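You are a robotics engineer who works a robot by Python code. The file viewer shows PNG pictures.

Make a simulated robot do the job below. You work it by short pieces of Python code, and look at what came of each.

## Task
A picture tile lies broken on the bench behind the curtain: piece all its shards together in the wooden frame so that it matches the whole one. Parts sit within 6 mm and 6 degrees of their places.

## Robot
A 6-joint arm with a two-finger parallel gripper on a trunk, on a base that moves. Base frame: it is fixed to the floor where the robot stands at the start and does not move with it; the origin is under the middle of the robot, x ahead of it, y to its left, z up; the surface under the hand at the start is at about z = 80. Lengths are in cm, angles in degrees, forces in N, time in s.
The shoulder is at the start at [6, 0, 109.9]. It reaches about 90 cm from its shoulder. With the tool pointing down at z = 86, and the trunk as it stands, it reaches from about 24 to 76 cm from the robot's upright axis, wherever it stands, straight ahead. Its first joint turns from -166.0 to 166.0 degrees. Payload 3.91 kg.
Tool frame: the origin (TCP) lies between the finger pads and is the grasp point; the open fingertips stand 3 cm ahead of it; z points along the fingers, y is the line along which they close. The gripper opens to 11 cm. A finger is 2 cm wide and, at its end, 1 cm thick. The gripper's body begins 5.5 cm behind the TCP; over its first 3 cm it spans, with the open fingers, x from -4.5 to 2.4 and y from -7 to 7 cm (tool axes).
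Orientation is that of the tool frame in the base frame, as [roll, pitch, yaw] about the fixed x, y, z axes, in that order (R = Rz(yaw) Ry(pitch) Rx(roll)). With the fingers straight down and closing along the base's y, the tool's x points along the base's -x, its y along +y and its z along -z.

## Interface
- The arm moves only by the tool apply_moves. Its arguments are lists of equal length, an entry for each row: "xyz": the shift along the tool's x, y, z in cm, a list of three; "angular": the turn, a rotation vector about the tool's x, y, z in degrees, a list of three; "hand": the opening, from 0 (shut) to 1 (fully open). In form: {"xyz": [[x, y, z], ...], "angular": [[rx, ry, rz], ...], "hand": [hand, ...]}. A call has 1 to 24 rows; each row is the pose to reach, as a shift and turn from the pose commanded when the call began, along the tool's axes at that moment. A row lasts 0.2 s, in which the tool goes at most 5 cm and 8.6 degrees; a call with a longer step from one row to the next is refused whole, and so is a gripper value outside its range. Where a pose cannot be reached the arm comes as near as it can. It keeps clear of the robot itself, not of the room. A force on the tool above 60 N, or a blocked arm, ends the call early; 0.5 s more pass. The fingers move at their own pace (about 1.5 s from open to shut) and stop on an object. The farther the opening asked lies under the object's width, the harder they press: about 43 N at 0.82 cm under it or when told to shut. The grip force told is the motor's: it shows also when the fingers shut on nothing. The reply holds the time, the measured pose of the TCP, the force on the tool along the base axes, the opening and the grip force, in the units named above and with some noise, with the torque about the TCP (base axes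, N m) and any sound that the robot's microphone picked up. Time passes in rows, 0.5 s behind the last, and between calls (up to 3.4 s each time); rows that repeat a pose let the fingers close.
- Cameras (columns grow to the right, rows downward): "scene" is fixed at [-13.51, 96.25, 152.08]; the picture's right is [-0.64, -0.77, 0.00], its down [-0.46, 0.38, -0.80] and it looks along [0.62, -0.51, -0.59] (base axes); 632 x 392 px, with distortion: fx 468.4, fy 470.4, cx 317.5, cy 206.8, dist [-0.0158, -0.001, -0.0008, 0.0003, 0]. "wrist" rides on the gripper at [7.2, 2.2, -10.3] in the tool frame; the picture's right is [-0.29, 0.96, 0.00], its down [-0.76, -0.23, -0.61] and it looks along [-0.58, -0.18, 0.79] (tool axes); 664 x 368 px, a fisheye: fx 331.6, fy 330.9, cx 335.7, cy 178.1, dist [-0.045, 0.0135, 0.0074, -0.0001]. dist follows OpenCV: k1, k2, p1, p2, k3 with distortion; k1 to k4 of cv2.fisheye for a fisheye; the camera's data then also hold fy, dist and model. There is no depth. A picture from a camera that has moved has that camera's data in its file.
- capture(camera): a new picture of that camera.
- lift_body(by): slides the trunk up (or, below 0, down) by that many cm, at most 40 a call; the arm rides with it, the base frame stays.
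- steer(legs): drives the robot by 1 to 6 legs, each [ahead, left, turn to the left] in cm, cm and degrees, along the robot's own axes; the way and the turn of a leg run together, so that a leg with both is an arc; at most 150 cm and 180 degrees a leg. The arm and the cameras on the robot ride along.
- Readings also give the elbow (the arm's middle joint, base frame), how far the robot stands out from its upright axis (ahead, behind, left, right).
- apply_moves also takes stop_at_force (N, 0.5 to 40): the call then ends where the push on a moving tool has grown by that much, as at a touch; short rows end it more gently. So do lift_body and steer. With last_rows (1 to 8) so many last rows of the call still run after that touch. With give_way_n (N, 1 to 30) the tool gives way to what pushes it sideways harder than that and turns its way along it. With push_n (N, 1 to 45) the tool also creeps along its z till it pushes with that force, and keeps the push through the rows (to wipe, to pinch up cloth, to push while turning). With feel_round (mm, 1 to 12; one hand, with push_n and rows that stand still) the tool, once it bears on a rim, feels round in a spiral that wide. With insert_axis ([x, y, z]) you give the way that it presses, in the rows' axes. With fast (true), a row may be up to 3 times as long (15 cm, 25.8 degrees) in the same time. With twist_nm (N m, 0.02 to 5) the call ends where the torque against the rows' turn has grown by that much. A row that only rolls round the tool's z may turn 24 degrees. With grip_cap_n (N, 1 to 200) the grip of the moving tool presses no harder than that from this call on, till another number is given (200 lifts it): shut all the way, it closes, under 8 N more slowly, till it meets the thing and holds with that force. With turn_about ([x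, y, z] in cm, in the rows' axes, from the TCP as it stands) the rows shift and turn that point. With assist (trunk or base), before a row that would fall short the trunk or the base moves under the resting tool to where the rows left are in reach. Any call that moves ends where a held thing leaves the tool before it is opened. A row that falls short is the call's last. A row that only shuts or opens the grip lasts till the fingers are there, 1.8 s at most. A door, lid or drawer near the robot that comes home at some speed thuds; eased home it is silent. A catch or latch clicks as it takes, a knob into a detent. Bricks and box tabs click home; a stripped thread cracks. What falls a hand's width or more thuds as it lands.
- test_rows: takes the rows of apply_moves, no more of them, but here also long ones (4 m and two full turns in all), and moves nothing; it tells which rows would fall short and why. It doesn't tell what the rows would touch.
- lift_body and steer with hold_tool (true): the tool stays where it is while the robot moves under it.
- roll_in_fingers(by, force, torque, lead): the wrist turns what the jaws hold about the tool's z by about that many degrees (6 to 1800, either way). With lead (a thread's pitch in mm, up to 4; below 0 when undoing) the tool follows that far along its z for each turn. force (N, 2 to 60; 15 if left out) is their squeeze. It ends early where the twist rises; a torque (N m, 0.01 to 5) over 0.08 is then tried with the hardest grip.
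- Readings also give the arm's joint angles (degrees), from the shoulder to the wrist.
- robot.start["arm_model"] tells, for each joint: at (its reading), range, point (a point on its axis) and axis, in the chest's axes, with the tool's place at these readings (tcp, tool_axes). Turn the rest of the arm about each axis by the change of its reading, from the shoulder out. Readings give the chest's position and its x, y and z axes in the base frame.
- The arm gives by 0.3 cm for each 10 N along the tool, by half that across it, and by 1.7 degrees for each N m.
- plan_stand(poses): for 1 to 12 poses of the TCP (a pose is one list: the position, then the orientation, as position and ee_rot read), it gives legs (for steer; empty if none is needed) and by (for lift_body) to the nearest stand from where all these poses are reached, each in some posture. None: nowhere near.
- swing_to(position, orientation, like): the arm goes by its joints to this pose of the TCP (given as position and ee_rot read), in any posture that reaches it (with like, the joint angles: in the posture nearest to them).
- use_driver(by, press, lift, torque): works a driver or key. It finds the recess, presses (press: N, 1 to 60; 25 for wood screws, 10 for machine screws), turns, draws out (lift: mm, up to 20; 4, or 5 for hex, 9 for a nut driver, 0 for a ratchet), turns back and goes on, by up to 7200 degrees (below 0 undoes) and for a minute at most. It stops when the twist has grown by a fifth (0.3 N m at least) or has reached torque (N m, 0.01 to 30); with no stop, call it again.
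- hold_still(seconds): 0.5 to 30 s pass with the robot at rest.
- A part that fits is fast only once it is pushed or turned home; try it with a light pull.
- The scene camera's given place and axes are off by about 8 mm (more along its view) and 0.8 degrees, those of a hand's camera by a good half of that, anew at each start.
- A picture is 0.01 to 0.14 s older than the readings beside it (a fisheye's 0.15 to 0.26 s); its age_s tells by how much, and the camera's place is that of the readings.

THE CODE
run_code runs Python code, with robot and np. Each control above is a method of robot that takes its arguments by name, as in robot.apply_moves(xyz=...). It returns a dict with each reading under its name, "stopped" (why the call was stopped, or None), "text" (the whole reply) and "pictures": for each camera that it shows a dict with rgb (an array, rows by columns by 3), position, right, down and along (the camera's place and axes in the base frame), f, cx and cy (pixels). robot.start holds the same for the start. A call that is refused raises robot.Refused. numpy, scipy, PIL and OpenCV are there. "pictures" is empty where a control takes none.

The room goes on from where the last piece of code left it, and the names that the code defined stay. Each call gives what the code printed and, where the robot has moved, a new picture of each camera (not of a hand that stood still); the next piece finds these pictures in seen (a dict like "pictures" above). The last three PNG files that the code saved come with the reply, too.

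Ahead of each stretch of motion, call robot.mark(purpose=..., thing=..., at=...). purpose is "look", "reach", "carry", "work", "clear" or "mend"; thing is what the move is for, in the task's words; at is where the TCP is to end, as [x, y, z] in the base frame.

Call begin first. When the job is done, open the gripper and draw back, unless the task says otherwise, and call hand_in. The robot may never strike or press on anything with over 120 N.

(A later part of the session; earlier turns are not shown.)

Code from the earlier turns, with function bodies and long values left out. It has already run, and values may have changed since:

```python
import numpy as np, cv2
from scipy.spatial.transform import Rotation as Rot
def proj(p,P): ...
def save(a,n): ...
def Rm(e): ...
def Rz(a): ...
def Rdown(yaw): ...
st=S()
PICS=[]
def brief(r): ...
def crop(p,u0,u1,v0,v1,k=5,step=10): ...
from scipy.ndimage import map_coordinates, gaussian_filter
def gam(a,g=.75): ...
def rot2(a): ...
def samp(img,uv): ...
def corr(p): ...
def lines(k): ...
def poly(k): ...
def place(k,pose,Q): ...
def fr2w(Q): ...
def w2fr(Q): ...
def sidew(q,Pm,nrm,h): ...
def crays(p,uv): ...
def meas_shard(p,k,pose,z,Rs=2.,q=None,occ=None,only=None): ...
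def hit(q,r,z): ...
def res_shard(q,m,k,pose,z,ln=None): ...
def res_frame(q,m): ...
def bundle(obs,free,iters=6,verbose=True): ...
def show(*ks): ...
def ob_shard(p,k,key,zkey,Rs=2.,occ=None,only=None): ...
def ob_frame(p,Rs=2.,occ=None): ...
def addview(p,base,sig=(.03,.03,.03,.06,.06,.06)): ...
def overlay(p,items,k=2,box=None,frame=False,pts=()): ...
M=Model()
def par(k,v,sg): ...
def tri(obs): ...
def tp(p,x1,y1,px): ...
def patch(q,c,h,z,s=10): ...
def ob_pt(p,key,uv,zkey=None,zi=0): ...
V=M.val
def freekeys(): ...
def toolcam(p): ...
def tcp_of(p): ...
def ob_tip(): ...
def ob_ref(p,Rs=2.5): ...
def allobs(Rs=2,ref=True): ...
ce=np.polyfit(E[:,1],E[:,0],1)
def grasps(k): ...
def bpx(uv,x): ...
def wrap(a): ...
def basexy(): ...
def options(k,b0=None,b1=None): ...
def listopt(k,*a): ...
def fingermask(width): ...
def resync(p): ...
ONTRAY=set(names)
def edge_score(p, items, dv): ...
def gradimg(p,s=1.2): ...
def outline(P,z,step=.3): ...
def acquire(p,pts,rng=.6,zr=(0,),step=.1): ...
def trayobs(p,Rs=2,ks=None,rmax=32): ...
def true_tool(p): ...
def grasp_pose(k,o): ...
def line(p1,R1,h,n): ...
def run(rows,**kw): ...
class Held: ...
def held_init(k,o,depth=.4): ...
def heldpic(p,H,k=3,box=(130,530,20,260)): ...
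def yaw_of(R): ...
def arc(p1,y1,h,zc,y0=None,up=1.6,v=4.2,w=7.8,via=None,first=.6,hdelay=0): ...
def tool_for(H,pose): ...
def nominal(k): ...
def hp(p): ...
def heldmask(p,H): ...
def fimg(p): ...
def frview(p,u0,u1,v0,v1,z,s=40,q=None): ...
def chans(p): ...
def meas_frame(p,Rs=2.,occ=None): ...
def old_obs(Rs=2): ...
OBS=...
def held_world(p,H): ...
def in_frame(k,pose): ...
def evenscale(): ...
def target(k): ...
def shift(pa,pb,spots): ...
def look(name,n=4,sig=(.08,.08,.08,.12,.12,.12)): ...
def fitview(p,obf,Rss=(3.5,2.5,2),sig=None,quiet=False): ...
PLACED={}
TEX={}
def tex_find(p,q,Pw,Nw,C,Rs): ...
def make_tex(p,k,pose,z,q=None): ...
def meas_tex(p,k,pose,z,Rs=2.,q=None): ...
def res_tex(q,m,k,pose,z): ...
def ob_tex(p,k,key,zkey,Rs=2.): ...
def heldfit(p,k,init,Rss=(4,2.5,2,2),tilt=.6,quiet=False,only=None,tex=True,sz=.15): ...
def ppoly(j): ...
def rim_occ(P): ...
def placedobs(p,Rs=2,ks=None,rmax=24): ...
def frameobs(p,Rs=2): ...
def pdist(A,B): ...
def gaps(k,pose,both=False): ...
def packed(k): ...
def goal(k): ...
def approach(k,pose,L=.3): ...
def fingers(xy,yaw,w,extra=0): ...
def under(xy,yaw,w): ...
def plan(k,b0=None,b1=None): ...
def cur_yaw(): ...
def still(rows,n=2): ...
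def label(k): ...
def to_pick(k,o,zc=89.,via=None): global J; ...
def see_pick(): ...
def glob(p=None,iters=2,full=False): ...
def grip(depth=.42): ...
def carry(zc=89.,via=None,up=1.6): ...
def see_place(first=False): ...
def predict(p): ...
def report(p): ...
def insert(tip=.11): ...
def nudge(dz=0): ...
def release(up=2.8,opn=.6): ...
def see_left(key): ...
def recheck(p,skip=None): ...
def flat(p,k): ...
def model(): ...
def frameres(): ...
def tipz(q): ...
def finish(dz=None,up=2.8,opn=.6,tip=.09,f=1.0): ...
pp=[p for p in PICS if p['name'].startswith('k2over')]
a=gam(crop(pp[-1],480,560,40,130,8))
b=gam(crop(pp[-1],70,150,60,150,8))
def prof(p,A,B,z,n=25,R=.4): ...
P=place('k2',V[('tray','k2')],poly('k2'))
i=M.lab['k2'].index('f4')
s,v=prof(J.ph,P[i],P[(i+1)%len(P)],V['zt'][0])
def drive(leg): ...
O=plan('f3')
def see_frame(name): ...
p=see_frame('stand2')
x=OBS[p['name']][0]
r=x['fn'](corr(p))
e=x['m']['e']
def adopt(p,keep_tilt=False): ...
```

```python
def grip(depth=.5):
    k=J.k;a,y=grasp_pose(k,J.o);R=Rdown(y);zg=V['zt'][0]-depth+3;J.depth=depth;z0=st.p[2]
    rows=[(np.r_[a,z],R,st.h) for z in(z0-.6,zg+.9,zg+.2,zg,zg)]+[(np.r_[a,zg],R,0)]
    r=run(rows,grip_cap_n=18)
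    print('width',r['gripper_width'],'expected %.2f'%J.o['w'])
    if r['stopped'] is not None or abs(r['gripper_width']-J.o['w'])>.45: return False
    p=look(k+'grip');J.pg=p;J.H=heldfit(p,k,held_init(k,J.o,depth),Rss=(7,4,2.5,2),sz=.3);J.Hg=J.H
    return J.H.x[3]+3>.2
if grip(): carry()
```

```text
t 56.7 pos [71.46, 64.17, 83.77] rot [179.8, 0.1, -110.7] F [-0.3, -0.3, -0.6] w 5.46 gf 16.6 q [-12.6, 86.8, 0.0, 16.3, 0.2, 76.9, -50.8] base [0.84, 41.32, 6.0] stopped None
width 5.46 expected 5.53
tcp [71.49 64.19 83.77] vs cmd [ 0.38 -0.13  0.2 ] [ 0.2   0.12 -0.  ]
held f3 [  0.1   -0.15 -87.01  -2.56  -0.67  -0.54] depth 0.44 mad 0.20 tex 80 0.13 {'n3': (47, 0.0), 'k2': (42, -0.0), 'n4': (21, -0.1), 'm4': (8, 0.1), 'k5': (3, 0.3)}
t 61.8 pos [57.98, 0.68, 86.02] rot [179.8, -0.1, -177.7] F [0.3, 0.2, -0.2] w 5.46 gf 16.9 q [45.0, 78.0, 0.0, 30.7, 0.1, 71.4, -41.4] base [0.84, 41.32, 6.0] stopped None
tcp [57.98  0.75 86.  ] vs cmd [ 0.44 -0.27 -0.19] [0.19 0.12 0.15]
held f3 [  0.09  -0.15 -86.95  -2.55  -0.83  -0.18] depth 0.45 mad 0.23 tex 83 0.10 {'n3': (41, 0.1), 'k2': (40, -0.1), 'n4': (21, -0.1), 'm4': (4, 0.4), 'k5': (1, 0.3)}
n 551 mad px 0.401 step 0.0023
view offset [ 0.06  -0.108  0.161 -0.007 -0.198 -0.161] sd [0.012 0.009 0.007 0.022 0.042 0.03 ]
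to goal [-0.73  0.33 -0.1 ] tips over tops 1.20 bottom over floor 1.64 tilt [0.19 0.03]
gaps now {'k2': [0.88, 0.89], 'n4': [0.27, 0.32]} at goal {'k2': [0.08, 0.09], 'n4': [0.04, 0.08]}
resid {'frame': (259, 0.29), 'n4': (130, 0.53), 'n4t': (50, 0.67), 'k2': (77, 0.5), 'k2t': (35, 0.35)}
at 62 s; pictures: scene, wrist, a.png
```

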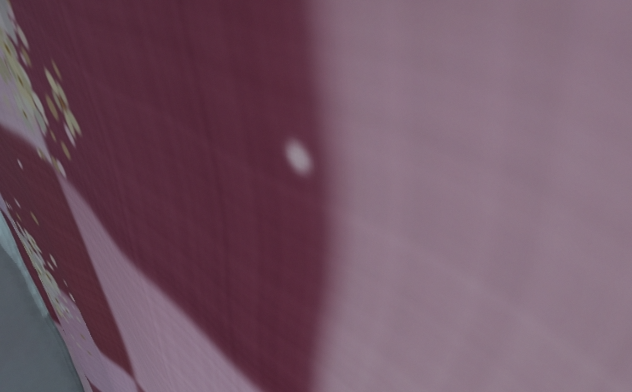

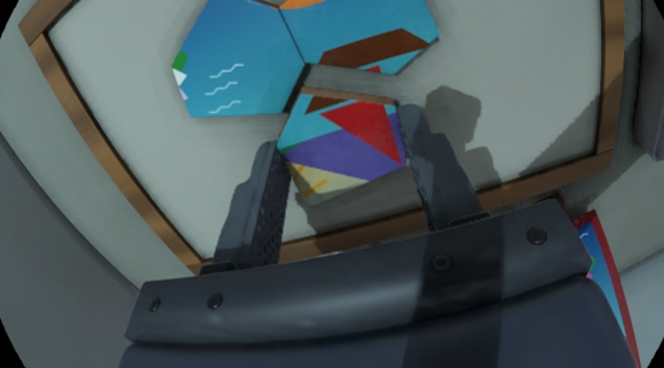

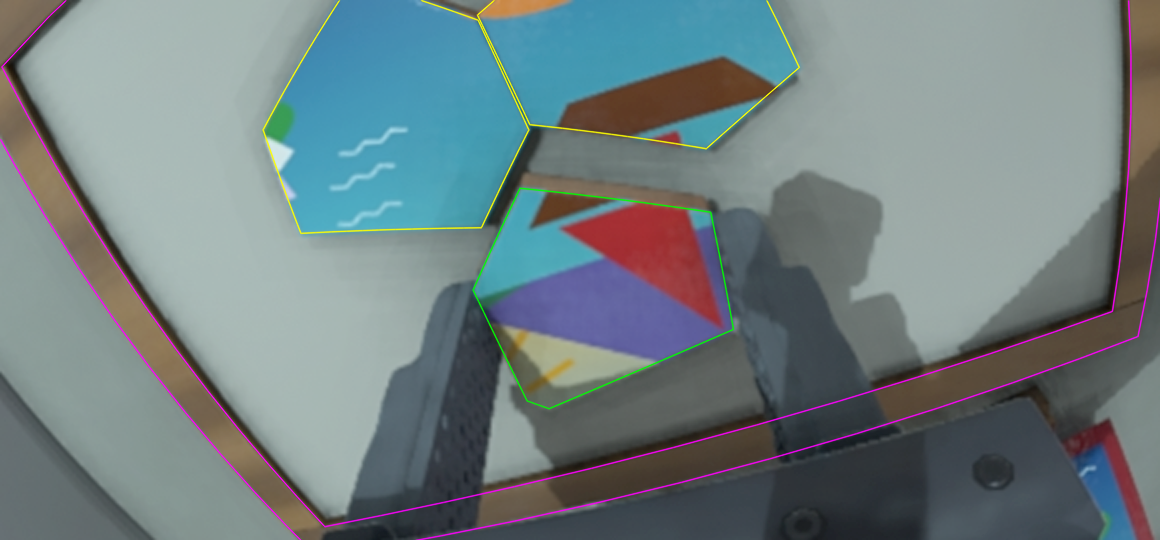

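```python
def refit(p):
    glob(full=True,iters=3);OBS[p['name']]=J.ob=frameobs(p,2);glob(full=True,iters=2)
    print('ks',V['ks'].round(4),'gap',V['gap'].round(3),'z',V['zt'].round(2),V['zs'].round(2),V['fz'].round(2),'fsize',V['fsize'].round(2),'cdt',V['cdt'].round(2),'even',np.round(evenscale()[1:],3))
refit(J.p);J.H=heldfit(J.p,J.k,J.H.x);report(J.p);adopt(J.p)
def insert(tip=.12,short=.15):
    k=J.k;g=goal(k);d,cl=approach(k,g);xy,y=tool_for(J.H,g);zs=V['zs'][0];u=under(xy,y,J.o['w']);us=set(sum(u,[]));dep=J.H.x[3]+3
    Rt=Rot.from_rotvec(np.radians([J.H.x[4],J.H.x[5],0])*0).as_matrix();R=Rdown(y)
    zfloor=zs-dep+3+.12;z1=zs+3+tip
    rimmed=any(l in 'BRTL' for l in M.lab[k]);u2=set(sum(under(xy+d,y,J.o['w']),[]))
    if not rimmed and not us and not u2: z1=zfloor
    print('approach',d.round(2),'clear %.2f'%cl,'under',u,u2,'z',round(z1,2));z0=st.p[2]
    rows=[(np.r_[xy+d,z],R,0) for z in((z0*2+z1)/3+.05,(z0+2*z1)/3,z1+.1)]+[(np.r_[xy+d*f,z1],R,0) for f in(.8,.45,short)]
    r=run(still(rows),stop_at_force=6);see_place()
insert()
```

```text
n 6838 mad px 0.132 step 0.032
n 6834 mad px 0.131 step 0.0079
ks [1.0065] gap [0.065 0.046] z [81.09] [81.92] [81.2  81.57] fsize [30.06 20.12  1.73] cdt [-0.36 -0.47 -0.1 ] even [0.08  0.094]
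held f3 [  0.11  -0.16 -86.93  -2.54  -0.73  -0.31] depth 0.46 mad 0.22 tex 83 0.09 {'n3': (41, 0.1), 'k2': (41, -0.0), 'n4': (21, -0.1), 'm4': (4, 0.2), 'k5': (1, 0.2)}
to goal [-0.754  0.349 -0.242] tips over tops 1.14 bottom over floor 1.59 tilt [0.31 0.2 ]
gaps now {'k2': [0.89, 0.91], 'n4': [0.29, 0.31]} at goal {'k2': [0.07, 0.07], 'n4': [0.06, 0.08]}
resid {'frame': (257, 0.19), 'n4': (127, 0.15), 'n4t': (50, 0.2), 'k2': (78, 0.47), 'k2t': (35, 0.28)}
approach [0.29 0.08] clear 0.31 under [[], ['n4']] set() z 85.04
t 63.6 pos [57.09, 1.22, 85.1] rot [-179.9, 0.2, -178.2] F [0.0, 0.1, -1.1] w 5.46 gf 15.9 q [45.1, 76.8, 0.0, 35.2, 0.1, 67.7, -40.9] base [0.84, 41.32, 6.0] stopped None
tcp [57.12  1.21 85.13] vs cmd [-0.18  0.29  0.09] [-0.06 -0.21 -0.24]
held f3 [  0.12  -0.16 -86.81  -2.54  -0.42  -0.47] depth 0.46 mad 0.19 tex 80 0.09 {'n3': (43, 0.1), 'm4': (7, 0.0), 'k5': (3, 0.2)}
n 428 mad px 0.691 step 0.0527
view offset [ 0.273 -0.135 -0.048  0.441  0.127  0.182] sd [0.014 0.015 0.009 0.028 0.055 0.044]
to goal [-0.102 -0.179 -0.198] tips over tops 0.10 bottom over floor 0.55 tilt [0.41 0.01]
gaps now {'k2': [0.09, 0.1], 'n4': [0.26, 0.28]} at goal {'k2': [0.07, 0.07], 'n4': [0.06, 0.08]}
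resid {'frame': (203, 0.41), 'n4': (127, 1.24), 'n4t': (17, 1.22), 'k2': (44, 0.88), 'k2t': (37, 0.48)}
at 64 s; pictures: scene, wrist, a.png
```

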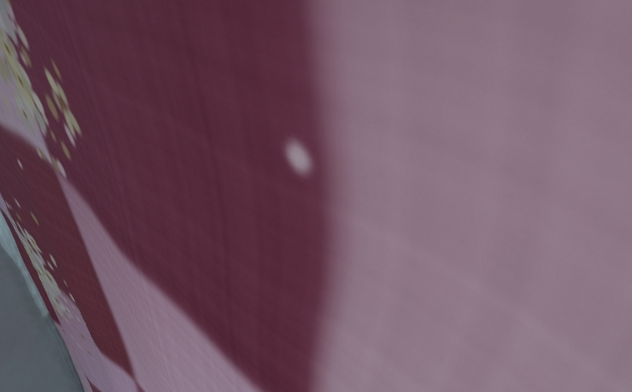

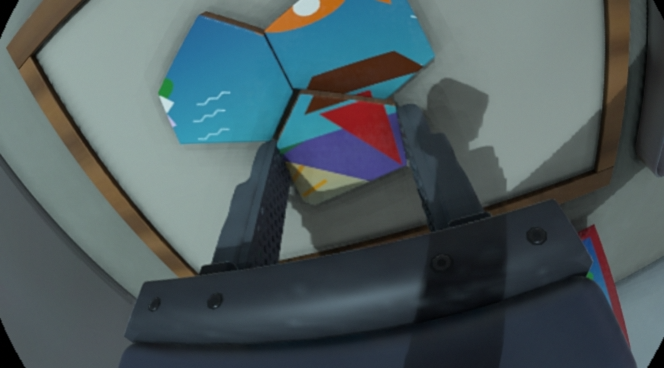

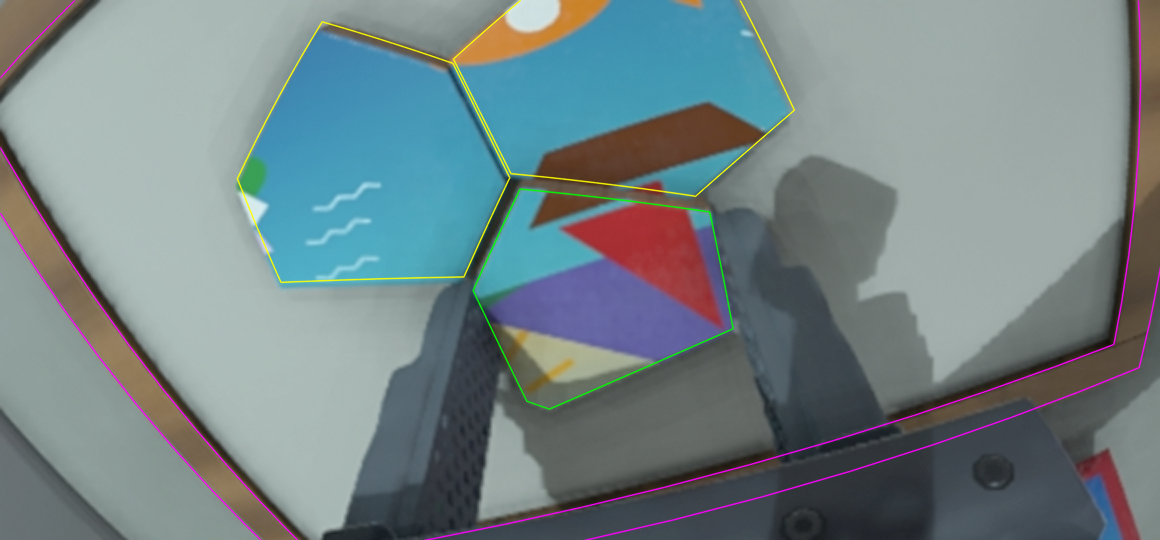

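```python
AM=robot.start['arm_model']
def fk(q,r=None):
    P=np.array(AM['tcp'],float);R=np.array(AM['tool_axes']).T
    for i in range(6,-1,-1):
        ax=np.array(AM['axis'][i])
        if not ax.any(): continue
        Q=Rot.from_rotvec(ax/np.linalg.norm(ax)*np.radians(q[i]-AM['at'][i])).as_matrix();c=np.array(AM['point'][i]);P=c+Q@(P-c);R=Q@R
    return P,R
Rb=Rz(5.95)
L=[p for p in PICS if 'q' in p]
for p in L:
    P_,R_=fk(p['q']);P_=Rb@P_+np.r_[M.bxy[p['base']],109.85];R_=Rb@R_;T,TR=true_tool(p)
    print(p['name'].ljust(12),'cmd',p['cmd'][0].round(2),'fk-cmd',(P_-p['cmd'][0]).round(2),'vis-cmd',(T-p['cmd'][0]).round(2),'vis-fk',(T-P_).round(2),'read-fk',((p['tcp']+p['P'])/2-P_).round(2),'tilt',np.degrees(Rot.from_matrix(R_@Rdown(yaw_of(R_)).T).as_rotvec())[:2].round(2))
def relocate(p,ks,rng=.4):
    # laid shards that were pushed: search their new poses
    for j in ks:
        best=(-1,None);gradimg(p);q=corr(p);old=PLACED[j];x0=V[old]
        for dx in np.arange(-rng,rng+.01,.05):
          for dy in np.arange(-rng,rng+.01,.05):
            for da in(-3,-1.5,0,1.5,3):
                x=x0+[dx,dy,da];Q=np.vstack([outline(poly(j),0)[:,:2],TEX[j]['Q']]);uv=proj(q,np.c_[place(j,x,Q),np.full(len(Q),V['zs'][0])])
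                ok=(uv[:,0]>3)&(uv[:,0]<660)&(uv[:,1]>3)&(uv[:,1]<364)
                if ok.sum()<10: continue
                uv=uv[ok];s=(samp(p['G'],uv)*(samp(p['dt'],uv)>2)).mean()
                if s>best[0]:best=(s,x)
        nk=('pl',j,old[2]+1);par(nk,best[1],np.array([.3,.3,3.]));PLACED[j]=nk
        for Rs in(3,2,2): bundle(placedobs(p,Rs,[j]),[nk],iters=3,verbose=False)
        print('now',j,'moved',(V[nk]-x0).round(3),'off place',(V[nk]-target(j)).round(2))
p=J.p;V[('view',p['name'])][:]=M.prior[('view',p['name'])][0]
sv=PLACED.pop('k2');fitview(p,lambda Rs:frameobs(p,Rs),Rss=(5,3.5,2.5,2),sig=(.25,.25,.15,.12,.12,.2));PLACED['k2']=sv
relocate(p,['k2']);recheck(p);J.ob=OBS[p['name']];report(p)
```

```text
n4left#14    cmd [52.74 -3.27 87.45] fk-cmd [-0.18 -0.19  0.28] vis-cmd [ 0.05  0.04 -0.12] vis-fk [ 0.23  0.23 -0.39] read-fk [ 0.13  0.2  -0.06] tilt [-0.06  0.03]
k2hover#15   cmd [59.03 70.51 86.2 ] fk-cmd [-0.3  -0.28  0.53] vis-cmd [-0.36 -0.07  0.19] vis-fk [-0.06  0.21 -0.33] read-fk [ 0.07  0.32 -0.16] tilt [0.31 0.02]
k2over#16    cmd [53.07  2.98 86.22] fk-cmd [0.27 0.04 0.44] vis-cmd [0.37 0.04 0.32] vis-fk [ 0.1   0.   -0.12] read-fk [ 0.04  0.28 -0.02] tilt [-0.12 -0.54]
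k2over#17    cmd [53.09  2.67 84.67] fk-cmd [-0.16 -0.13  0.23] vis-cmd [ 0.07 -0.06 -0.09] vis-fk [ 0.23  0.08 -0.32] read-fk [ 0.23  0.22 -0.2 ] tilt [ 0.15 -0.13]
k2left#18    cmd [53.1   2.67 87.42] fk-cmd [-0.18 -0.21  0.  ] vis-cmd [-0.05 -0.12 -0.1 ] vis-fk [ 0.13  0.09 -0.11] read-fk [ 0.12  0.19 -0.05] tilt [ 0.28 -0.1 ]
stand2#19    cmd [56.41  8.1  87.34] fk-cmd [-0.06  0.01  0.09] vis-cmd [-0.1   0.11  0.03] vis-fk [-0.04  0.1  -0.06] read-fk [0.04 0.29 0.03] tilt [ 0.28 -0.1 ]
f3hover#20   cmd [71.08 64.32 86.2 ] fk-cmd [ 0.13 -0.24  0.21] vis-cmd [ 0.    0.23 -0.03] vis-fk [-0.12  0.47 -0.25] read-fk [ 0.14  0.35 -0.13] tilt [-0.07 -0.39]
f3grip#21    cmd [71.1  64.31 83.57] fk-cmd [ 0.31 -0.64  0.32] vis-cmd [ 0.19 -0.19  0.12] vis-fk [-0.12  0.46 -0.21] read-fk [ 0.07  0.52 -0.12] tilt [0.2  0.02]
f3over#22    cmd [57.54  1.02 86.19] fk-cmd [ 0.35 -0.55  0.07] vis-cmd [ 0.48 -0.47 -0.13] vis-fk [ 0.12  0.08 -0.21] read-fk [ 0.09  0.28 -0.26] tilt [ 0.15 -0.01]
f3over#23    cmd [57.3   0.92 85.04] fk-cmd [-0.19  0.04  0.2 ] vis-cmd [ 0.06  0.15 -0.02] vis-fk [ 0.24  0.11 -0.22] read-fk [ 0.01  0.25 -0.11] tilt [-0.11 -0.32]
n 452 mad px 0.218 step 0.0001
view offset [ 0.171  0.134 -0.06   0.061  0.033 -0.191] sd [0.013 0.007 0.007 0.019 0.045 0.031]
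now k2 moved [-0.057  0.044 -0.213] off place [-0.06 -0.   -0.21]
shifted k2 [-0.012 -0.037  0.004]
to goal [-0.041 -0.284  0.141] tips over tops 0.11 bottom over floor 0.57 tilt [ 0.05 -0.1 ]
gaps now {'k2': [0.02, 0.03], 'n4': [0.31, 0.31]} at goal {'k2': [0.09, 0.1], 'n4': [0.06, 0.07]}
resid {'frame': (216, 0.22), 'n4': (155, 0.16), 'n4t': (50, 0.24), 'k2': (74, 0.23), 'k2t': (47, 0.23)}
at 64 s; pictures: a.png
```

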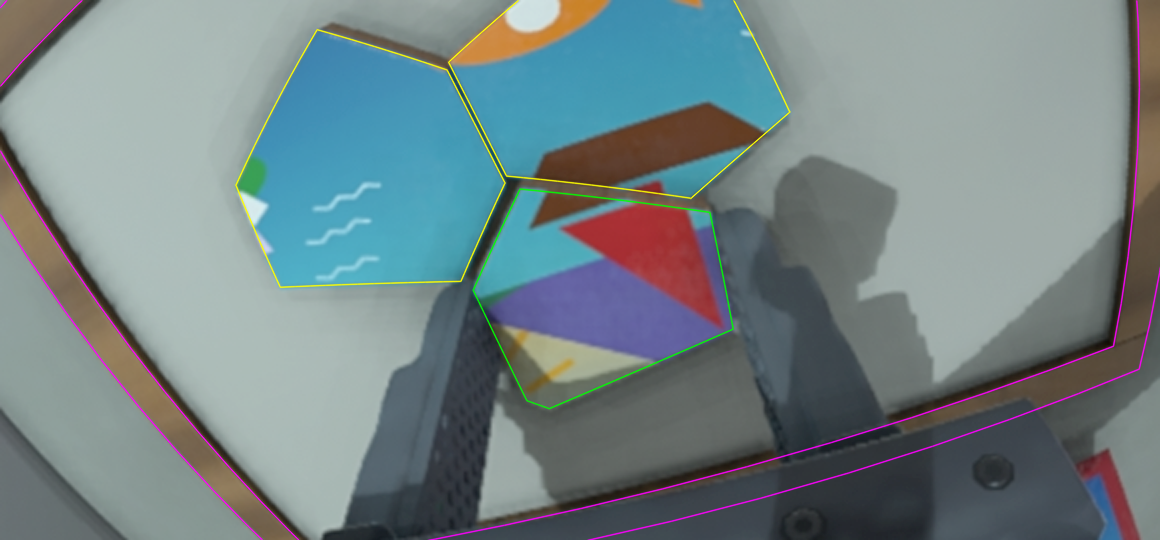

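```python
LOG=[]
def see_place(first=False):
    k=J.k;exp=st.p.copy();p=look(k+'over');J.H=heldfit(p,k,J.H.x,Rss=(6,4,2.5,2) if first else (2.5,2),only=None if first else [i for i,l in enumerate(M.lab[k]) if l not in PLACED],quiet=not first);heldmask(p,J.H);J.p=p
    if not first:
        d=J.H.x-J.H0.x
        if np.hypot(*d[:2])>.04 or abs(d[2])>.4 or abs(d[3])>.08: print('in-hand change',d.round(2))
        else: J.H=J.H0
    else: J.H0=J.H
    locate(p,first);J.ob=OBS[p['name']]
    report(p);adopt(p)
    if not first: print('came out',(st.p-exp).round(3));LOG.append((k,J.from_,exp,st.p.copy(),basexy()))
    J.from_=st.p.copy()
def scenepts():
    return np.concatenate([outline(ppoly(j),V['zs'][0]) for j in PLACED]+[np.c_[place(j,V[PLACED[j]],TEX[j]['Q']),np.full(len(TEX[j]['Q']),V['zs'][0])] for j in PLACED]+[outline(fr2w(np.array([[-1,-1],[1,-1],[1,1],[-1,1]])*(V['fsize'][:2]/2+e)),V['fz'][1],.2) for e in(0,V['fsize'][2])])
def locate(p,first=False,skip=None):
    if not first: predict(p)
    acquire(p,scenepts(),.5 if first else .3,(-.15,0,.15),.1 if first else .075)
    fitview(p,lambda Rs:frameobs(p,Rs),Rss=(3.5,2.5),sig=(.25,.25,.15,.1,.1,.2),quiet=True)
    recheck(p)
def nudge(dz=0,f=1.):
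    k=J.k;g=goal(k);pose,z=held_world(J.p,J.H);e=g-pose;e[2]=wrap(e[2]);e*=f
    if abs(e[2])<.15: e[2]=0
    xy=pose[:2]+e[:2]+rot2(e[2])@(st.p[:2]-pose[:2]);R=Rz(e[2])@st.R;print('nudge',e.round(3))
    rows=[(np.r_[(xy+st.p[:2])/2,st.p[2]+max(dz,dz/2)],R,0)] if np.hypot(*e[:2])>.15 else []
    r=run(still(rows+[(np.r_[xy,st.p[2]+dz],R,0)]),stop_at_force=8);see_place()
J.H0=J.H;adopt(J.p);J.from_=st.p.copy()
nudge()
```

```text
nudge [-0.041 -0.284  0.   ]
t 64.6 pos [57.09, 0.89, 85.16] rot [-179.9, 0.2, -178.2] F [0.4, 0.1, -0.5] w 5.46 gf 16.4 q [45.3, 77.1, 0.0, 34.5, 0.1, 68.1, -41.1] base [0.84, 41.32, 6.0] stopped None
tcp [57.17  0.88 85.18] vs cmd [-0.05 -0.05  0.15] [-0.11 -0.12  0.03]
to goal [-0.03   0.02   0.133] tips over tops 0.15 bottom over floor 0.61 tilt [ 0.06 -0.1 ]
gaps now {'k2': [0.13, 0.13], 'n4': [0.07, 0.07]} at goal {'k2': [0.09, 0.1], 'n4': [0.06, 0.07]}
resid {'frame': (219, 0.2), 'n4': (130, 0.23), 'n4t': (50, 0.28), 'k2': (73, 0.37), 'k2t': (45, 0.2)}
came out [ 0.03  -0.021  0.04 ]
at 65 s; pictures: scene, wrist, a.png
```

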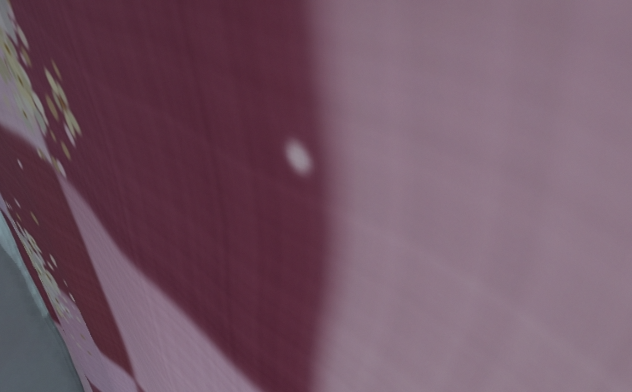

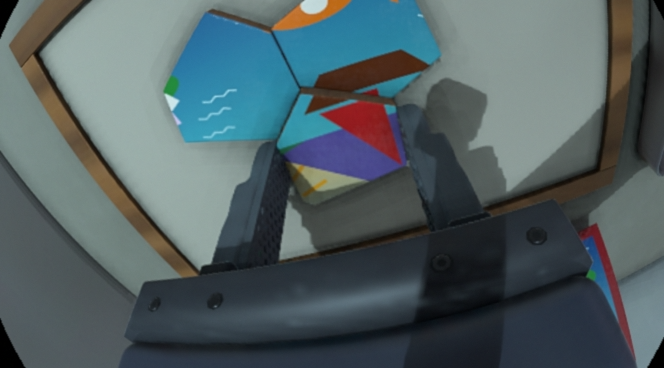

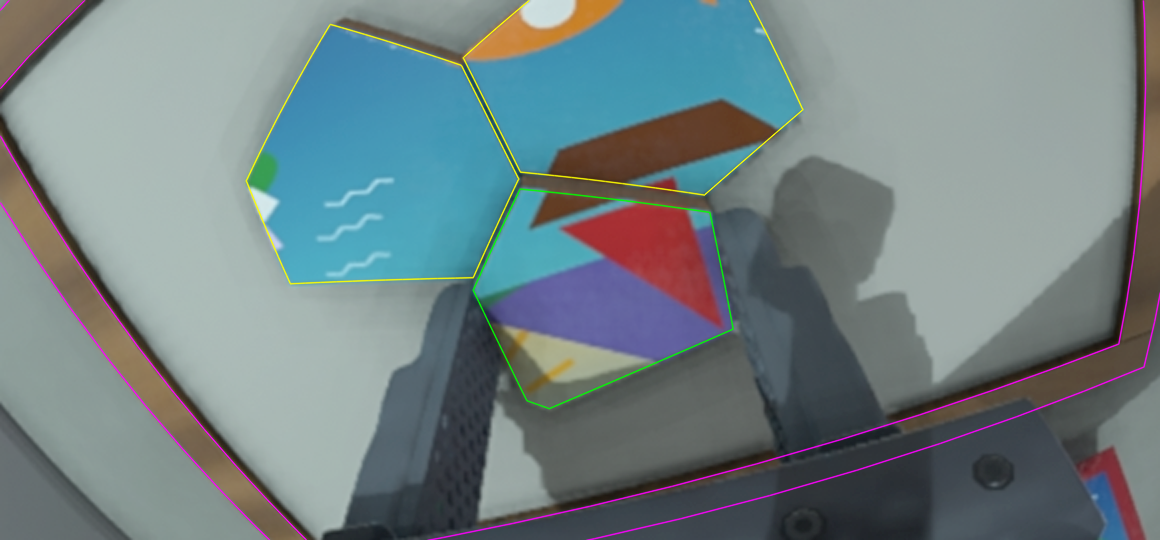

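```python
def finish(dz=None,up=2.8,opn=.6,tip=.09,f=1.0,tol=.04):
    k=J.k;g=goal(k);pose,z=held_world(J.p,J.H);e=g-pose;e[2]=wrap(e[2]);e*=f;zs=V['zs'][0]
    if abs(e[2])<.25: e[2]=0
    if np.hypot(*e[:2])<tol: e[:2]=0
    xy=pose[:2]+e[:2]+rot2(e[2])@(st.p[:2]-pose[:2]);R=Rz(e[2])@st.R;us=set(sum(under(xy,yaw_of(R),J.o['w']),[]))
    if dz is None:
        dz=-(z-zs-.1)
        if 'rim' in us: dz=max(dz,V['fz'][1]+3+.12-st.p[2])
        if us-{'rim'}: dz=max(dz,zs+3+tip-st.p[2])
    if -.09<dz<.03: dz=0
    print('last step',e.round(3),'dz %.2f'%dz,us)
    P1=np.r_[xy,st.p[2]+max(dz,0)];P2=np.r_[xy,st.p[2]+dz];rows=[]
    if e.any() or dz>0: rows+=[(P1,R,0)]
    if dz<-.2: rows+=[((P1+P2)/2,R,0)]
    if dz<0: rows+=[(P2,R,0)]
    if rows:
        r=run(still(rows,1),stop_at_force=8)
        if r['stopped']: print('not let go');see_place();return
    pose=pose+e;ho=(st.last['gripper_width']+opn)/11
    robot.mark(purpose='clear',thing=label(k),at=[*st.p[:2].round(1).tolist(),round(float(st.p[2]+up),1)])
    r=run(still([(st.p,st.R,ho)]+[(st.p+[0,0,up*f],st.R,ho) for f in(.15,.5,.85,1)]))
    pose[2]=V['frame'][2]-90+wrap(pose[2]-V['frame'][2]+90);key=('pl',k,0);par(key,pose,np.array([1,1,10.]));J.rel=pose.copy();see_left(key)
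    adopt(J.pl)
def see_left(key):
    k=J.k;p=look(k+'left');predict(p);J.pl=p
    acquire(p,scenepts(),.3,(-.15,0,.15),.075)
    PLACED[k]=key
    fitview(p,lambda Rs:[o for o in frameobs(p,Rs) if o.get('k')!=k],sig=(.25,.25,.15,.1,.1,.2),quiet=True)
    for Rs in(6,4,2.5): bundle(placedobs(p,Rs,[k]),[key],iters=3,verbose=False)
    recheck(p,skip=k)
    print('from release',(V[key]-J.rel).round(3),'gaps',{l:v.round(2).tolist() for l,v in gaps(k,V[key]).items()},'off place',(V[key]-target(k)).round(2))
    flat(p,k);q=corr(p);print('resid',{(o.get('k','frame')+('t' if 'tex' in o else '')):(len(o['m']['w']),round(float(1.48*np.median(abs(o['fn'](q)))),2)) for o in OBS[p['name']]})
    save(overlay(p,[(ppoly(j),V['zs'][0],(255,255,0)) for j in PLACED],2,(0,664,0,270),frame=True),'a.png')
    save(gam(cv2.resize(p['rgb'][10:220,190:480],None,fx=3,fy=3,interpolation=cv2.INTER_CUBIC)),'b.png')
finish()
O=plan('m4')
```

```text
last step [0. 0. 0.] dz 0.00 {'n4'}
t 66.5 pos [56.95, 0.97, 87.88] rot [180.0, 0.1, -178.2] F [-0.6, 0.8, 0.5] w 6.02 gf 0.1 q [45.3, 74.5, 0.0, 34.9, 0.1, 70.4, -41.2] base [0.84, 41.32, 6.0] stopped None
tcp [57.01  0.92 87.88] vs cmd [-0.23  0.02  0.  ] [-0.05 -0.    0.01]
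from release [-0.062  0.015  0.161] gaps {'k2': [0.06, 0.08], 'n4': [0.04, 0.04]} off place [-0.08  0.02  0.02]
flat? f3 height -0.01 lean [ 0.6 -0. ] n 173 mad 0.15
resid {'frame': (263, 0.21), 'n4': (118, 0.16), 'n4t': (50, 0.13), 'k2': (52, 0.17), 'k2t': (43, 0.17), 'f3': (86, 0.43), 'f3t': (85, 0.07)}
0 n4 cost 0.20 w 5.5 off 0.2 al 0 yaw 144 -> 75 q6 -133 -> -114 r 53.0 74.2 turn 143+69 clear 1.8 [['n4'], []]
1 n4 cost 0.20 w 5.5 off 0.2 al 0 yaw -36 -> -105 q6 47 -> 66 r 53.0 74.2 turn 37+69 clear 1.8 [[], ['n4']]
2 n1 cost 0.52 w 6.0 off -0.5 al 0 yaw -95 -> -164 q6 106 -> 125 r 52.1 73.2 turn 97+69 clear 3.0 [[], ['n4', 'f3']]
3 n1 cost 0.52 w 6.0 off -0.5 al 0 yaw 85 -> 16 q6 -74 -> -55 r 52.1 73.2 turn 83+69 clear 3.0 [['n4', 'f3'], []]
4 k5 cost 0.60 w 5.7 off -0.6 al 0 yaw -6 -> -75 q6 17 -> 36 r 53.0 74.1 turn 8+69 clear 1.5 [[], ['n4']]
5 k5 cost 0.60 w 5.7 off -0.6 al 0 yaw 174 -> 105 q6 -163 -> -144 r 53.0 74.1 turn 172+69 clear 1.5 [['n4'], []]
6 f3 cost 1.45 w 6.0 off -0.0 al 13 yaw 72 -> 2 q6 -60 -> -41 r 52.5 73.8 turn 70+69 clear 2.2 [['f3'], []]
7 f3 cost 1.45 w 6.0 off -0.0 al 13 yaw -108 -> -178 q6 120 -> 139 r 52.5 73.8 turn 110+69 clear 2.2 [[], ['f3']]
approach (array([ 0.23314379, -0.18879612]), np.float64(0.2807219689025757))
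at 67 s; pictures: scene, wrist, a.png, b.png
```

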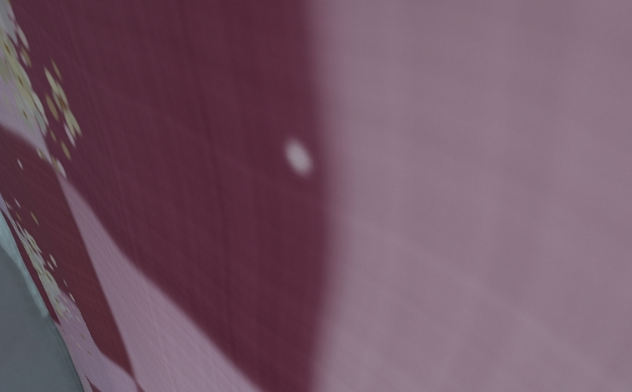

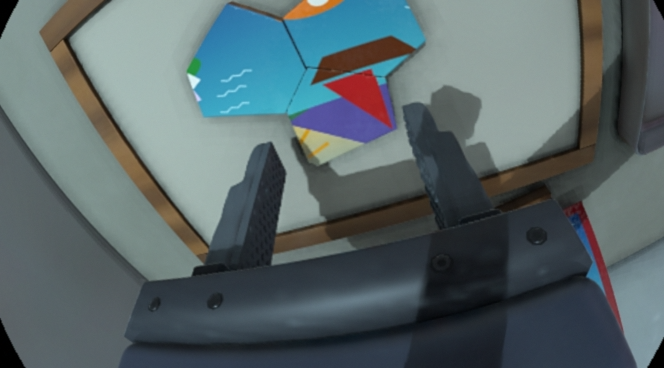

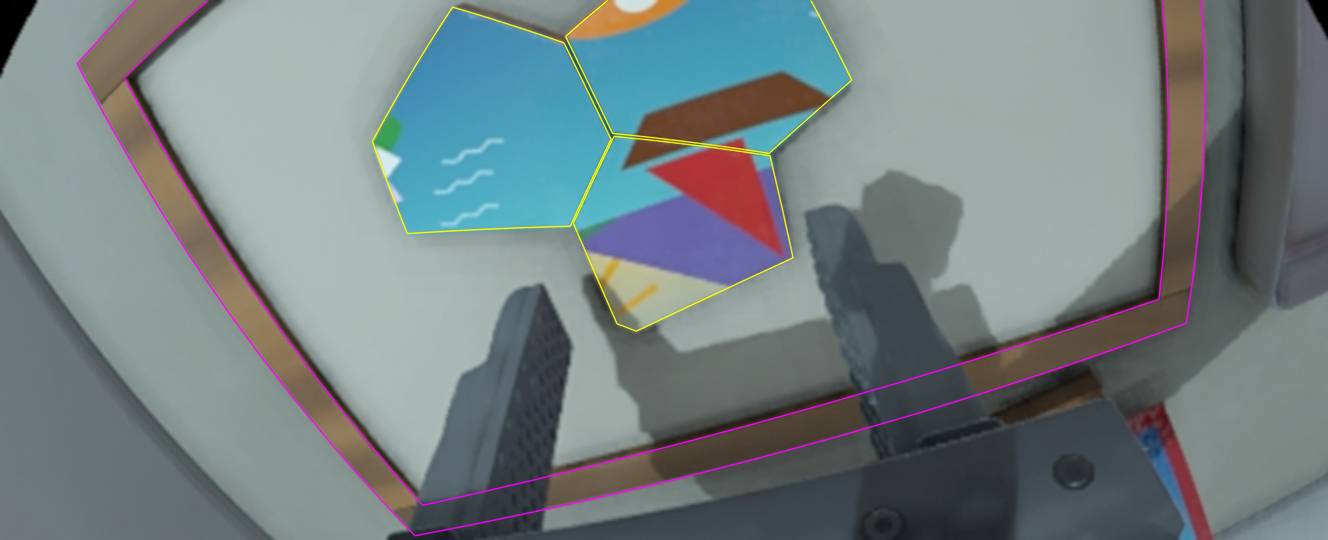

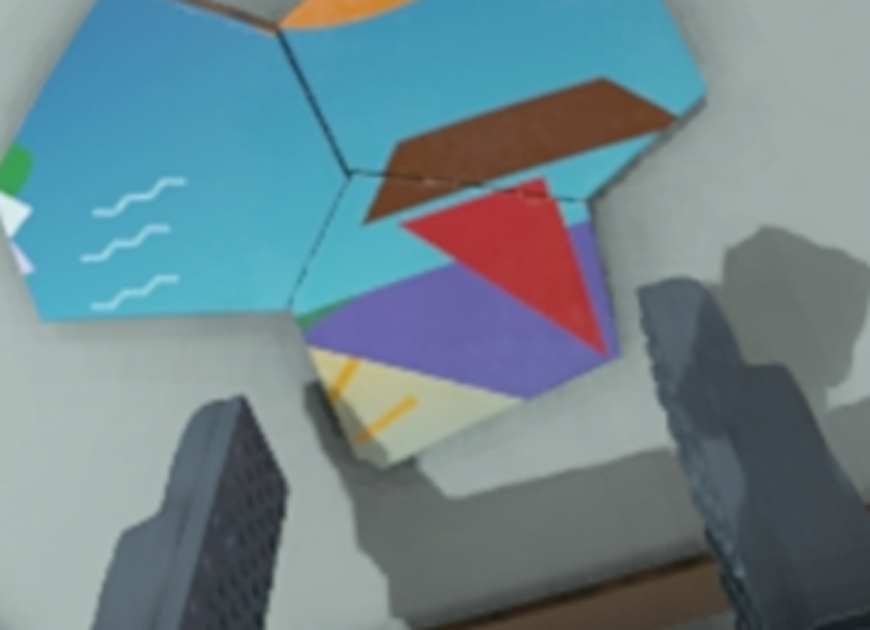

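```python
def adopt(p):
    P_,R_=true_tool(p);st.p=P_;st.yt=yaw_of(R_)
    if not p.get('used'):
        Rr=Rot.from_matrix([p['R'],Rm(p['rot'])]).mean().as_matrix();d=Rot.from_matrix(Rr@st.R.T).as_rotvec();st.R=Rot.from_rotvec(d*.3).as_matrix()@st.R;p['used']=True
def see_pick():
    k=J.k;p=look(k+'hover');J.ph=p
    pts=np.concatenate([outline(place(j,V[('tray',j)],poly(j)),V['zt'][0]) for j in ONTRAY if np.linalg.norm(V[('tray',j)][:2]-p['P'][:2])<16])
    acquire(p,pts,.5,(0,))
    ob=fitview(p,lambda Rs:trayobs(p,Rs,rmax=26),sig=(.25,.25,.15,.12,.12,.2),quiet=True)
    OBS[p['name']]=ob;old=V[('tray',k)].copy();glob(p)
    OBS[p['name']]=trayobs(p,2,rmax=26);glob(p);q=corr(p)
    print('shard moved in model',(V[('tray',k)]-old).round(3),'edgels',make_tex(p,k,V[('tray',k)],V['zt'][0]),'view',V[('view',p['name'])].round(2),'resid',{o['k']:round(float(1.48*np.median(abs(o['fn'](q)))),2) for o in OBS[p['name']]})
    a,y=grasp_pose(k,J.o);adopt(p);print('to go',(a-st.p[:2]).round(2),round(float(wrap(y-st.yt)),2),'z',st.p[2].round(2))
    save(overlay(p,[(place(j,V[('tray',j)],poly(j)),V['zt'][0],(255,255,0)) for j in ONTRAY if np.linalg.norm(V[('tray',j)][:2]-a)<14]+[(F,V['zt'][0]-.4,(255,0,0)) for F in fingers(a,y,st.h*11)],2,(80,580,0,270)),'a.png')
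def grip(depth=.5):
    k=J.k;a,y=grasp_pose(k,J.o);R=Rz(wrap(y-st.yt))@st.R;zg=V['zt'][0]-depth+3;J.depth=depth;z0=st.p[2]
    rows=[(np.r_[a,z],R,st.h) for z in(z0-.6,zg+.9,zg+.2,zg,zg)]+[(np.r_[a,zg],R,0)]
    r=run(rows,grip_cap_n=18)
    print('width',r['gripper_width'],'expected %.2f'%J.o['w'])
    if r['stopped'] is not None or abs(r['gripper_width']-J.o['w'])>.45: return False
    p=look(k+'grip');J.pg=p;J.H=heldfit(p,k,held_init(k,J.o,depth),Rss=(7,4,2.5,2),sz=.3);J.Hg=J.H
    return J.H.x[3]+3>.2
def approach(k,pose,L=.4):
    P=place(k,pose,poly(k));nb=[j for j in PLACED if pdist(P,ppoly(j))<.7]
    if not nb: return np.zeros(2),9
    best=max(((min(pdist(P+L*np.array([np.cos(a),np.sin(a)]),ppoly(j)) for j in nb),a) for a in np.radians(np.arange(0,360,3))))
    return L*np.array([np.cos(best[1]),np.sin(best[1])]),best[0]
def insert(tip=.12,short=.35,d=None):
    k=J.k;g=goal(k);d0,cl=approach(k,g);d=d0 if d is None else np.array(d);xy,y=tool_for(J.H,g);zs=V['zs'][0];u=under(xy,y,J.o['w']);us=set(sum(u,[]));dep=J.H.x[3]+3
    R=Rz(wrap(y-st.yt))@st.R
    pose,zh=held_world(J.p,J.H);e=wrap(g[2]-pose[2]);xy=g[:2]+rot2(e)@(st.p[:2]-pose[:2]);R=Rz(e)@st.R
    zfloor=zs-dep+3+.15;z1=zs+3+tip
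    rimmed=any(l in 'BRTL' for l in M.lab[k]);u2=set(sum(under(xy+d,y,J.o['w']),[]))
    if not rimmed and not us and not u2: z1=zfloor
    print('approach',d.round(2),'clear %.2f'%cl,'under',u,u2,'z',round(z1,2));z0=st.p[2]
    rows=[(np.r_[xy+d,z],R,0) for z in((z0*2+z1)/3+.05,(z0+2*z1)/3,z1+.1)]+[(np.r_[xy+d*f,z1],R,0) for f in(.75,short)]
    r=run(still(rows),stop_at_force=6);see_place()
st.R=Rot.from_matrix([J.pl['R'],Rm(J.pl['rot'])]).mean().as_matrix()
to_pick('m4',O[1])
```

```text
t 71.0 pos [52.57, 52.48, 86.0] rot [-179.7, 0.1, 144.5] F [-1.3, 0.4, -0.4] w 6.59 gf 0.2 q [-6.7, 53.2, 0.0, 86.3, -0.5, 40.5, 48.6] base [0.84, 41.32, 6.0] stopped None
tcp [52.59 52.5  86.04] vs cmd [-0.12  0.17 -0.16] [-0.34  0.05  0.12]
shard moved in model [ 0.001 -0.     0.035] edgels 104 view [ 0.06  0.01 -0.08  0.12 -0.12 -0.14] resid {'k3': 0.15, 'k4': 0.1, 'm3': 0.16, 'm4': 0.21, 'm5': 0.23, 'n5': 0.13}
to go [ 0.2 -0.1] -0.07 z 85.94
at 71 s; pictures: scene, wrist, a.png
```

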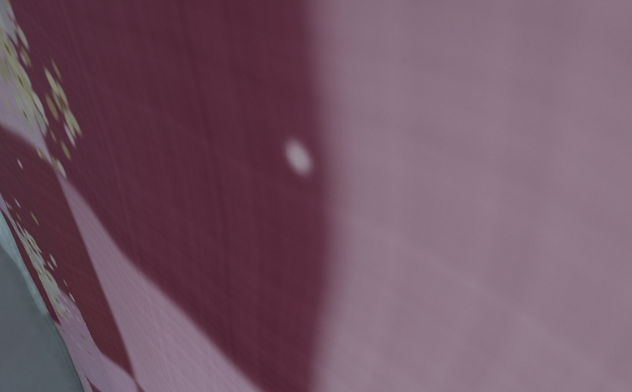

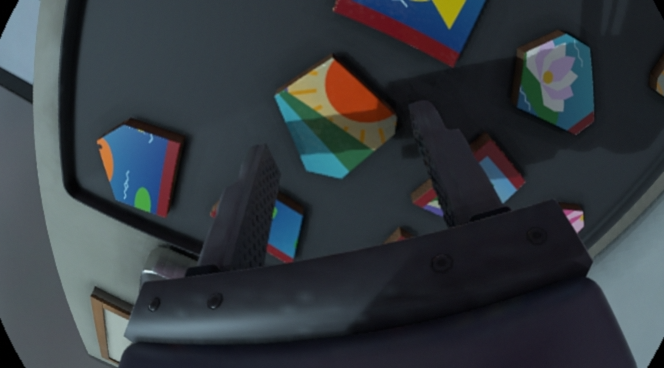

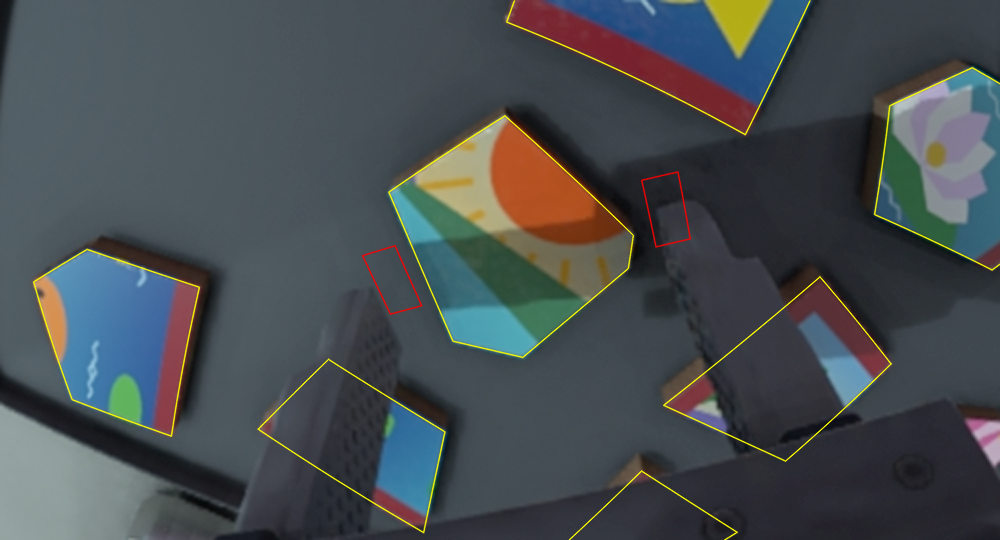

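```python
if grip(.48): carry()
```

```text
t 73.1 pos [52.7, 52.29, 83.84] rot [-179.8, 0.3, 144.7] F [0.2, 0.9, 0.9] w 5.46 gf 15.9 q [-6.4, 56.2, 0.0, 85.8, -0.4, 37.9, 48.2] base [0.84, 41.32, 6.0] stopped None
width 5.46 expected 5.52
tcp [52.76 52.29 83.78] vs cmd [ 0.05 -0.04  0.17] [-0.16 -0.1   0.28]
held m4 [-0.23 -0.49 19.63 -2.56  0.39  0.07] depth 0.44 mad 0.12 tex 86 0.10 {'k5': (37, -0.0), 'f3': (37, 0.0), 'n4': (15, -0.1), 'k3': (17, 0.0), 'n1': (35, -0.1), 'f2': (3, 0.0)}
t 77.8 pos [58.65, -4.79, 87.83] rot [179.8, -0.1, 76.8] F [0.2, -1.1, 0.0] w 5.43 gf 16.2 q [48.1, 90.1, 0.0, 2.3, 0.2, 87.5, 61.0] base [0.84, 41.32, 6.0] stopped None
!! out of reach, approached as far as the arm can: row 17 (row 17: joint 3 at its end (1 is at the shoulder); short by 1.1 cm and 1.0 degrees)
tcp [58.73 -4.79 87.79] vs cmd [0.04 0.82 1.57] [ 0.11 -0.19  1.39]
held m4 [-0.22 -0.48 19.63 -2.55  0.27  0.05] depth 0.45 mad 0.20 tex 83 0.14 {'k5': (28, 0.1), 'f3': (37, -0.1), 'n4': (15, 0.0), 'k3': (17, -0.0), 'n1': (35, -0.0), 'f2': (2, 0.4)}
shifted n4 [ 0.017 -0.052 -0.442]
shifted k2 [-0.021 -0.035 -0.286]
to goal [-0.33  -0.416 -1.432] tips over tops 2.83 bottom over floor 3.28 tilt [ 0.15 -0.17]
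gaps now {'f3': [-0.36, -0.28], 'n4': [0.17, 0.38]} at goal {'f3': [0.1, 0.09], 'n4': [0.03, 0.12]}
resid {'frame': (177, 0.11), 'n4': (41, 0.58), 'n4t': (16, 0.5), 'k2': (82, 0.34), 'k2t': (77, 0.17), 'f3': (71, 0.36), 'f3t': (71, 0.22)}
at 78 s; pictures: scene, wrist, a.png
```

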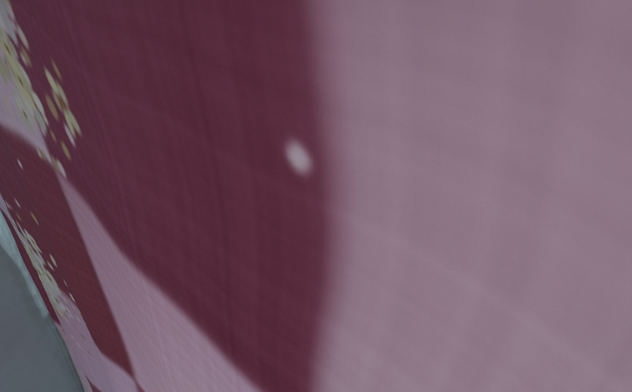

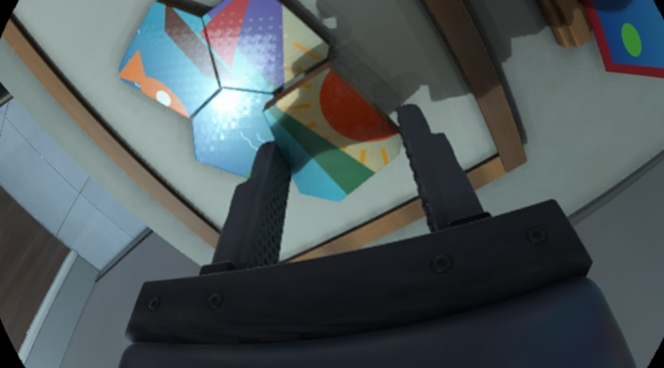

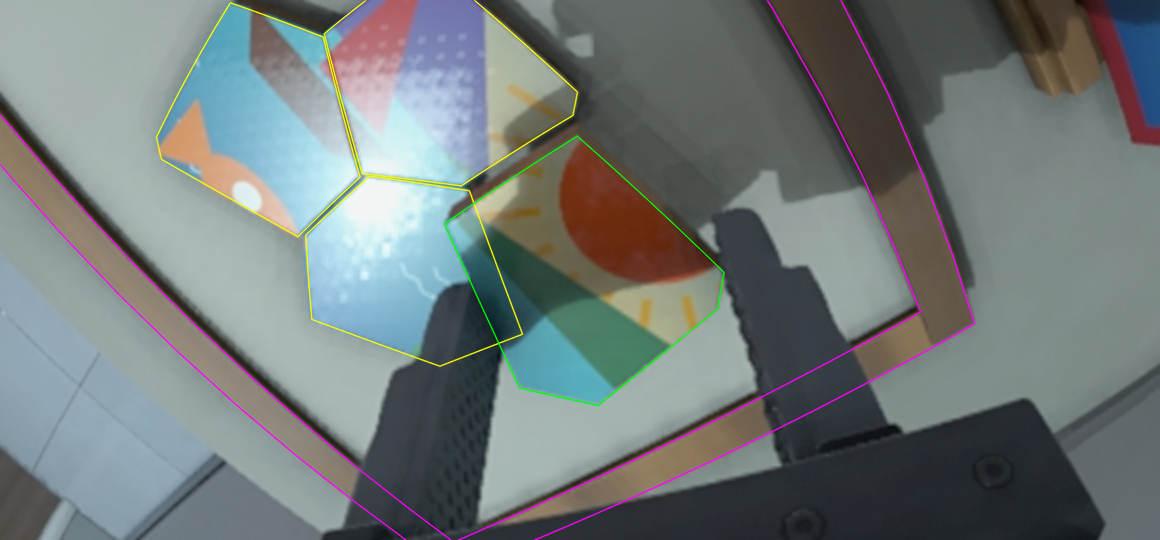

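```python
for q4 in(2,10,15,20,25,30):
    P_,R_=fk([0,90-q4/2,0,q4,0,90-q4/2,0]);print(q4,np.hypot(P_[0]-5.95,P_[2]+20.5).round(2))
def basexy():
    c=np.array(st.last['chest position'][:2]);return c+5.95*np.array(st.last['chest axes'][0][:2])
# the two 'shifts' above came from glare; take them back
for j in('n4','k2'):
    bad=PLACED[j];PLACED[j]=('pl',j,bad[2]-1);del V[bad]
del OBS[J.p['name']]
robot.mark(purpose='carry',thing=label('m4'),at=[58.4,-5.2,85.0])
r=robot.steer(legs=[[0,-8,0]],hold_tool=True);print(r['text']);st.last=r
old=V[('base',st.base)].copy();st.base+=1;M.bxy[st.base]=np.array(r['robot x, y, heading'][:2]);par(('base',st.base),old,np.array([.3,.3,.05,.05,.05,.2]))
st.R=Rm(r['ee_rot']);st.p=np.array(r['position']);print(basexy())
```

```text
2 69.89
10 69.22
15 68.63
20 67.9
25 67.05
30 66.07
time_s: 80.2
position: [58.72, -4.53, 87.93]
ee_rot: [179.7, -0.2, 76.9]
contact_force: [-0.3, 0.9, -1.0]
wrist_torque: [0.02, 0.0, -0.01]
gripper_width: 5.43
grasp_force: 16.2
joint angles: [43.4, 72.8, 0.0, 38.5, 0.2, 68.5, 65.7]
elbow: [34.34, 13.88, 123.46]
trunk travel left (down, up): [-53.9, 5.1]
robot x, y, heading: [1.57, 33.99, 6.0]
stands out: [59.6, 29.6, 29.6, 49.6]
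chest position: [1.66, 33.62, 109.84]
chest axes: [[0.9945, 0.1051, -0.001], [-0.1051, 0.9945, 0.0007], [0.001, -0.0006, 1.0]]
[ 7.577275 34.245345]
at 80 s; pictures: scene, wrist
```

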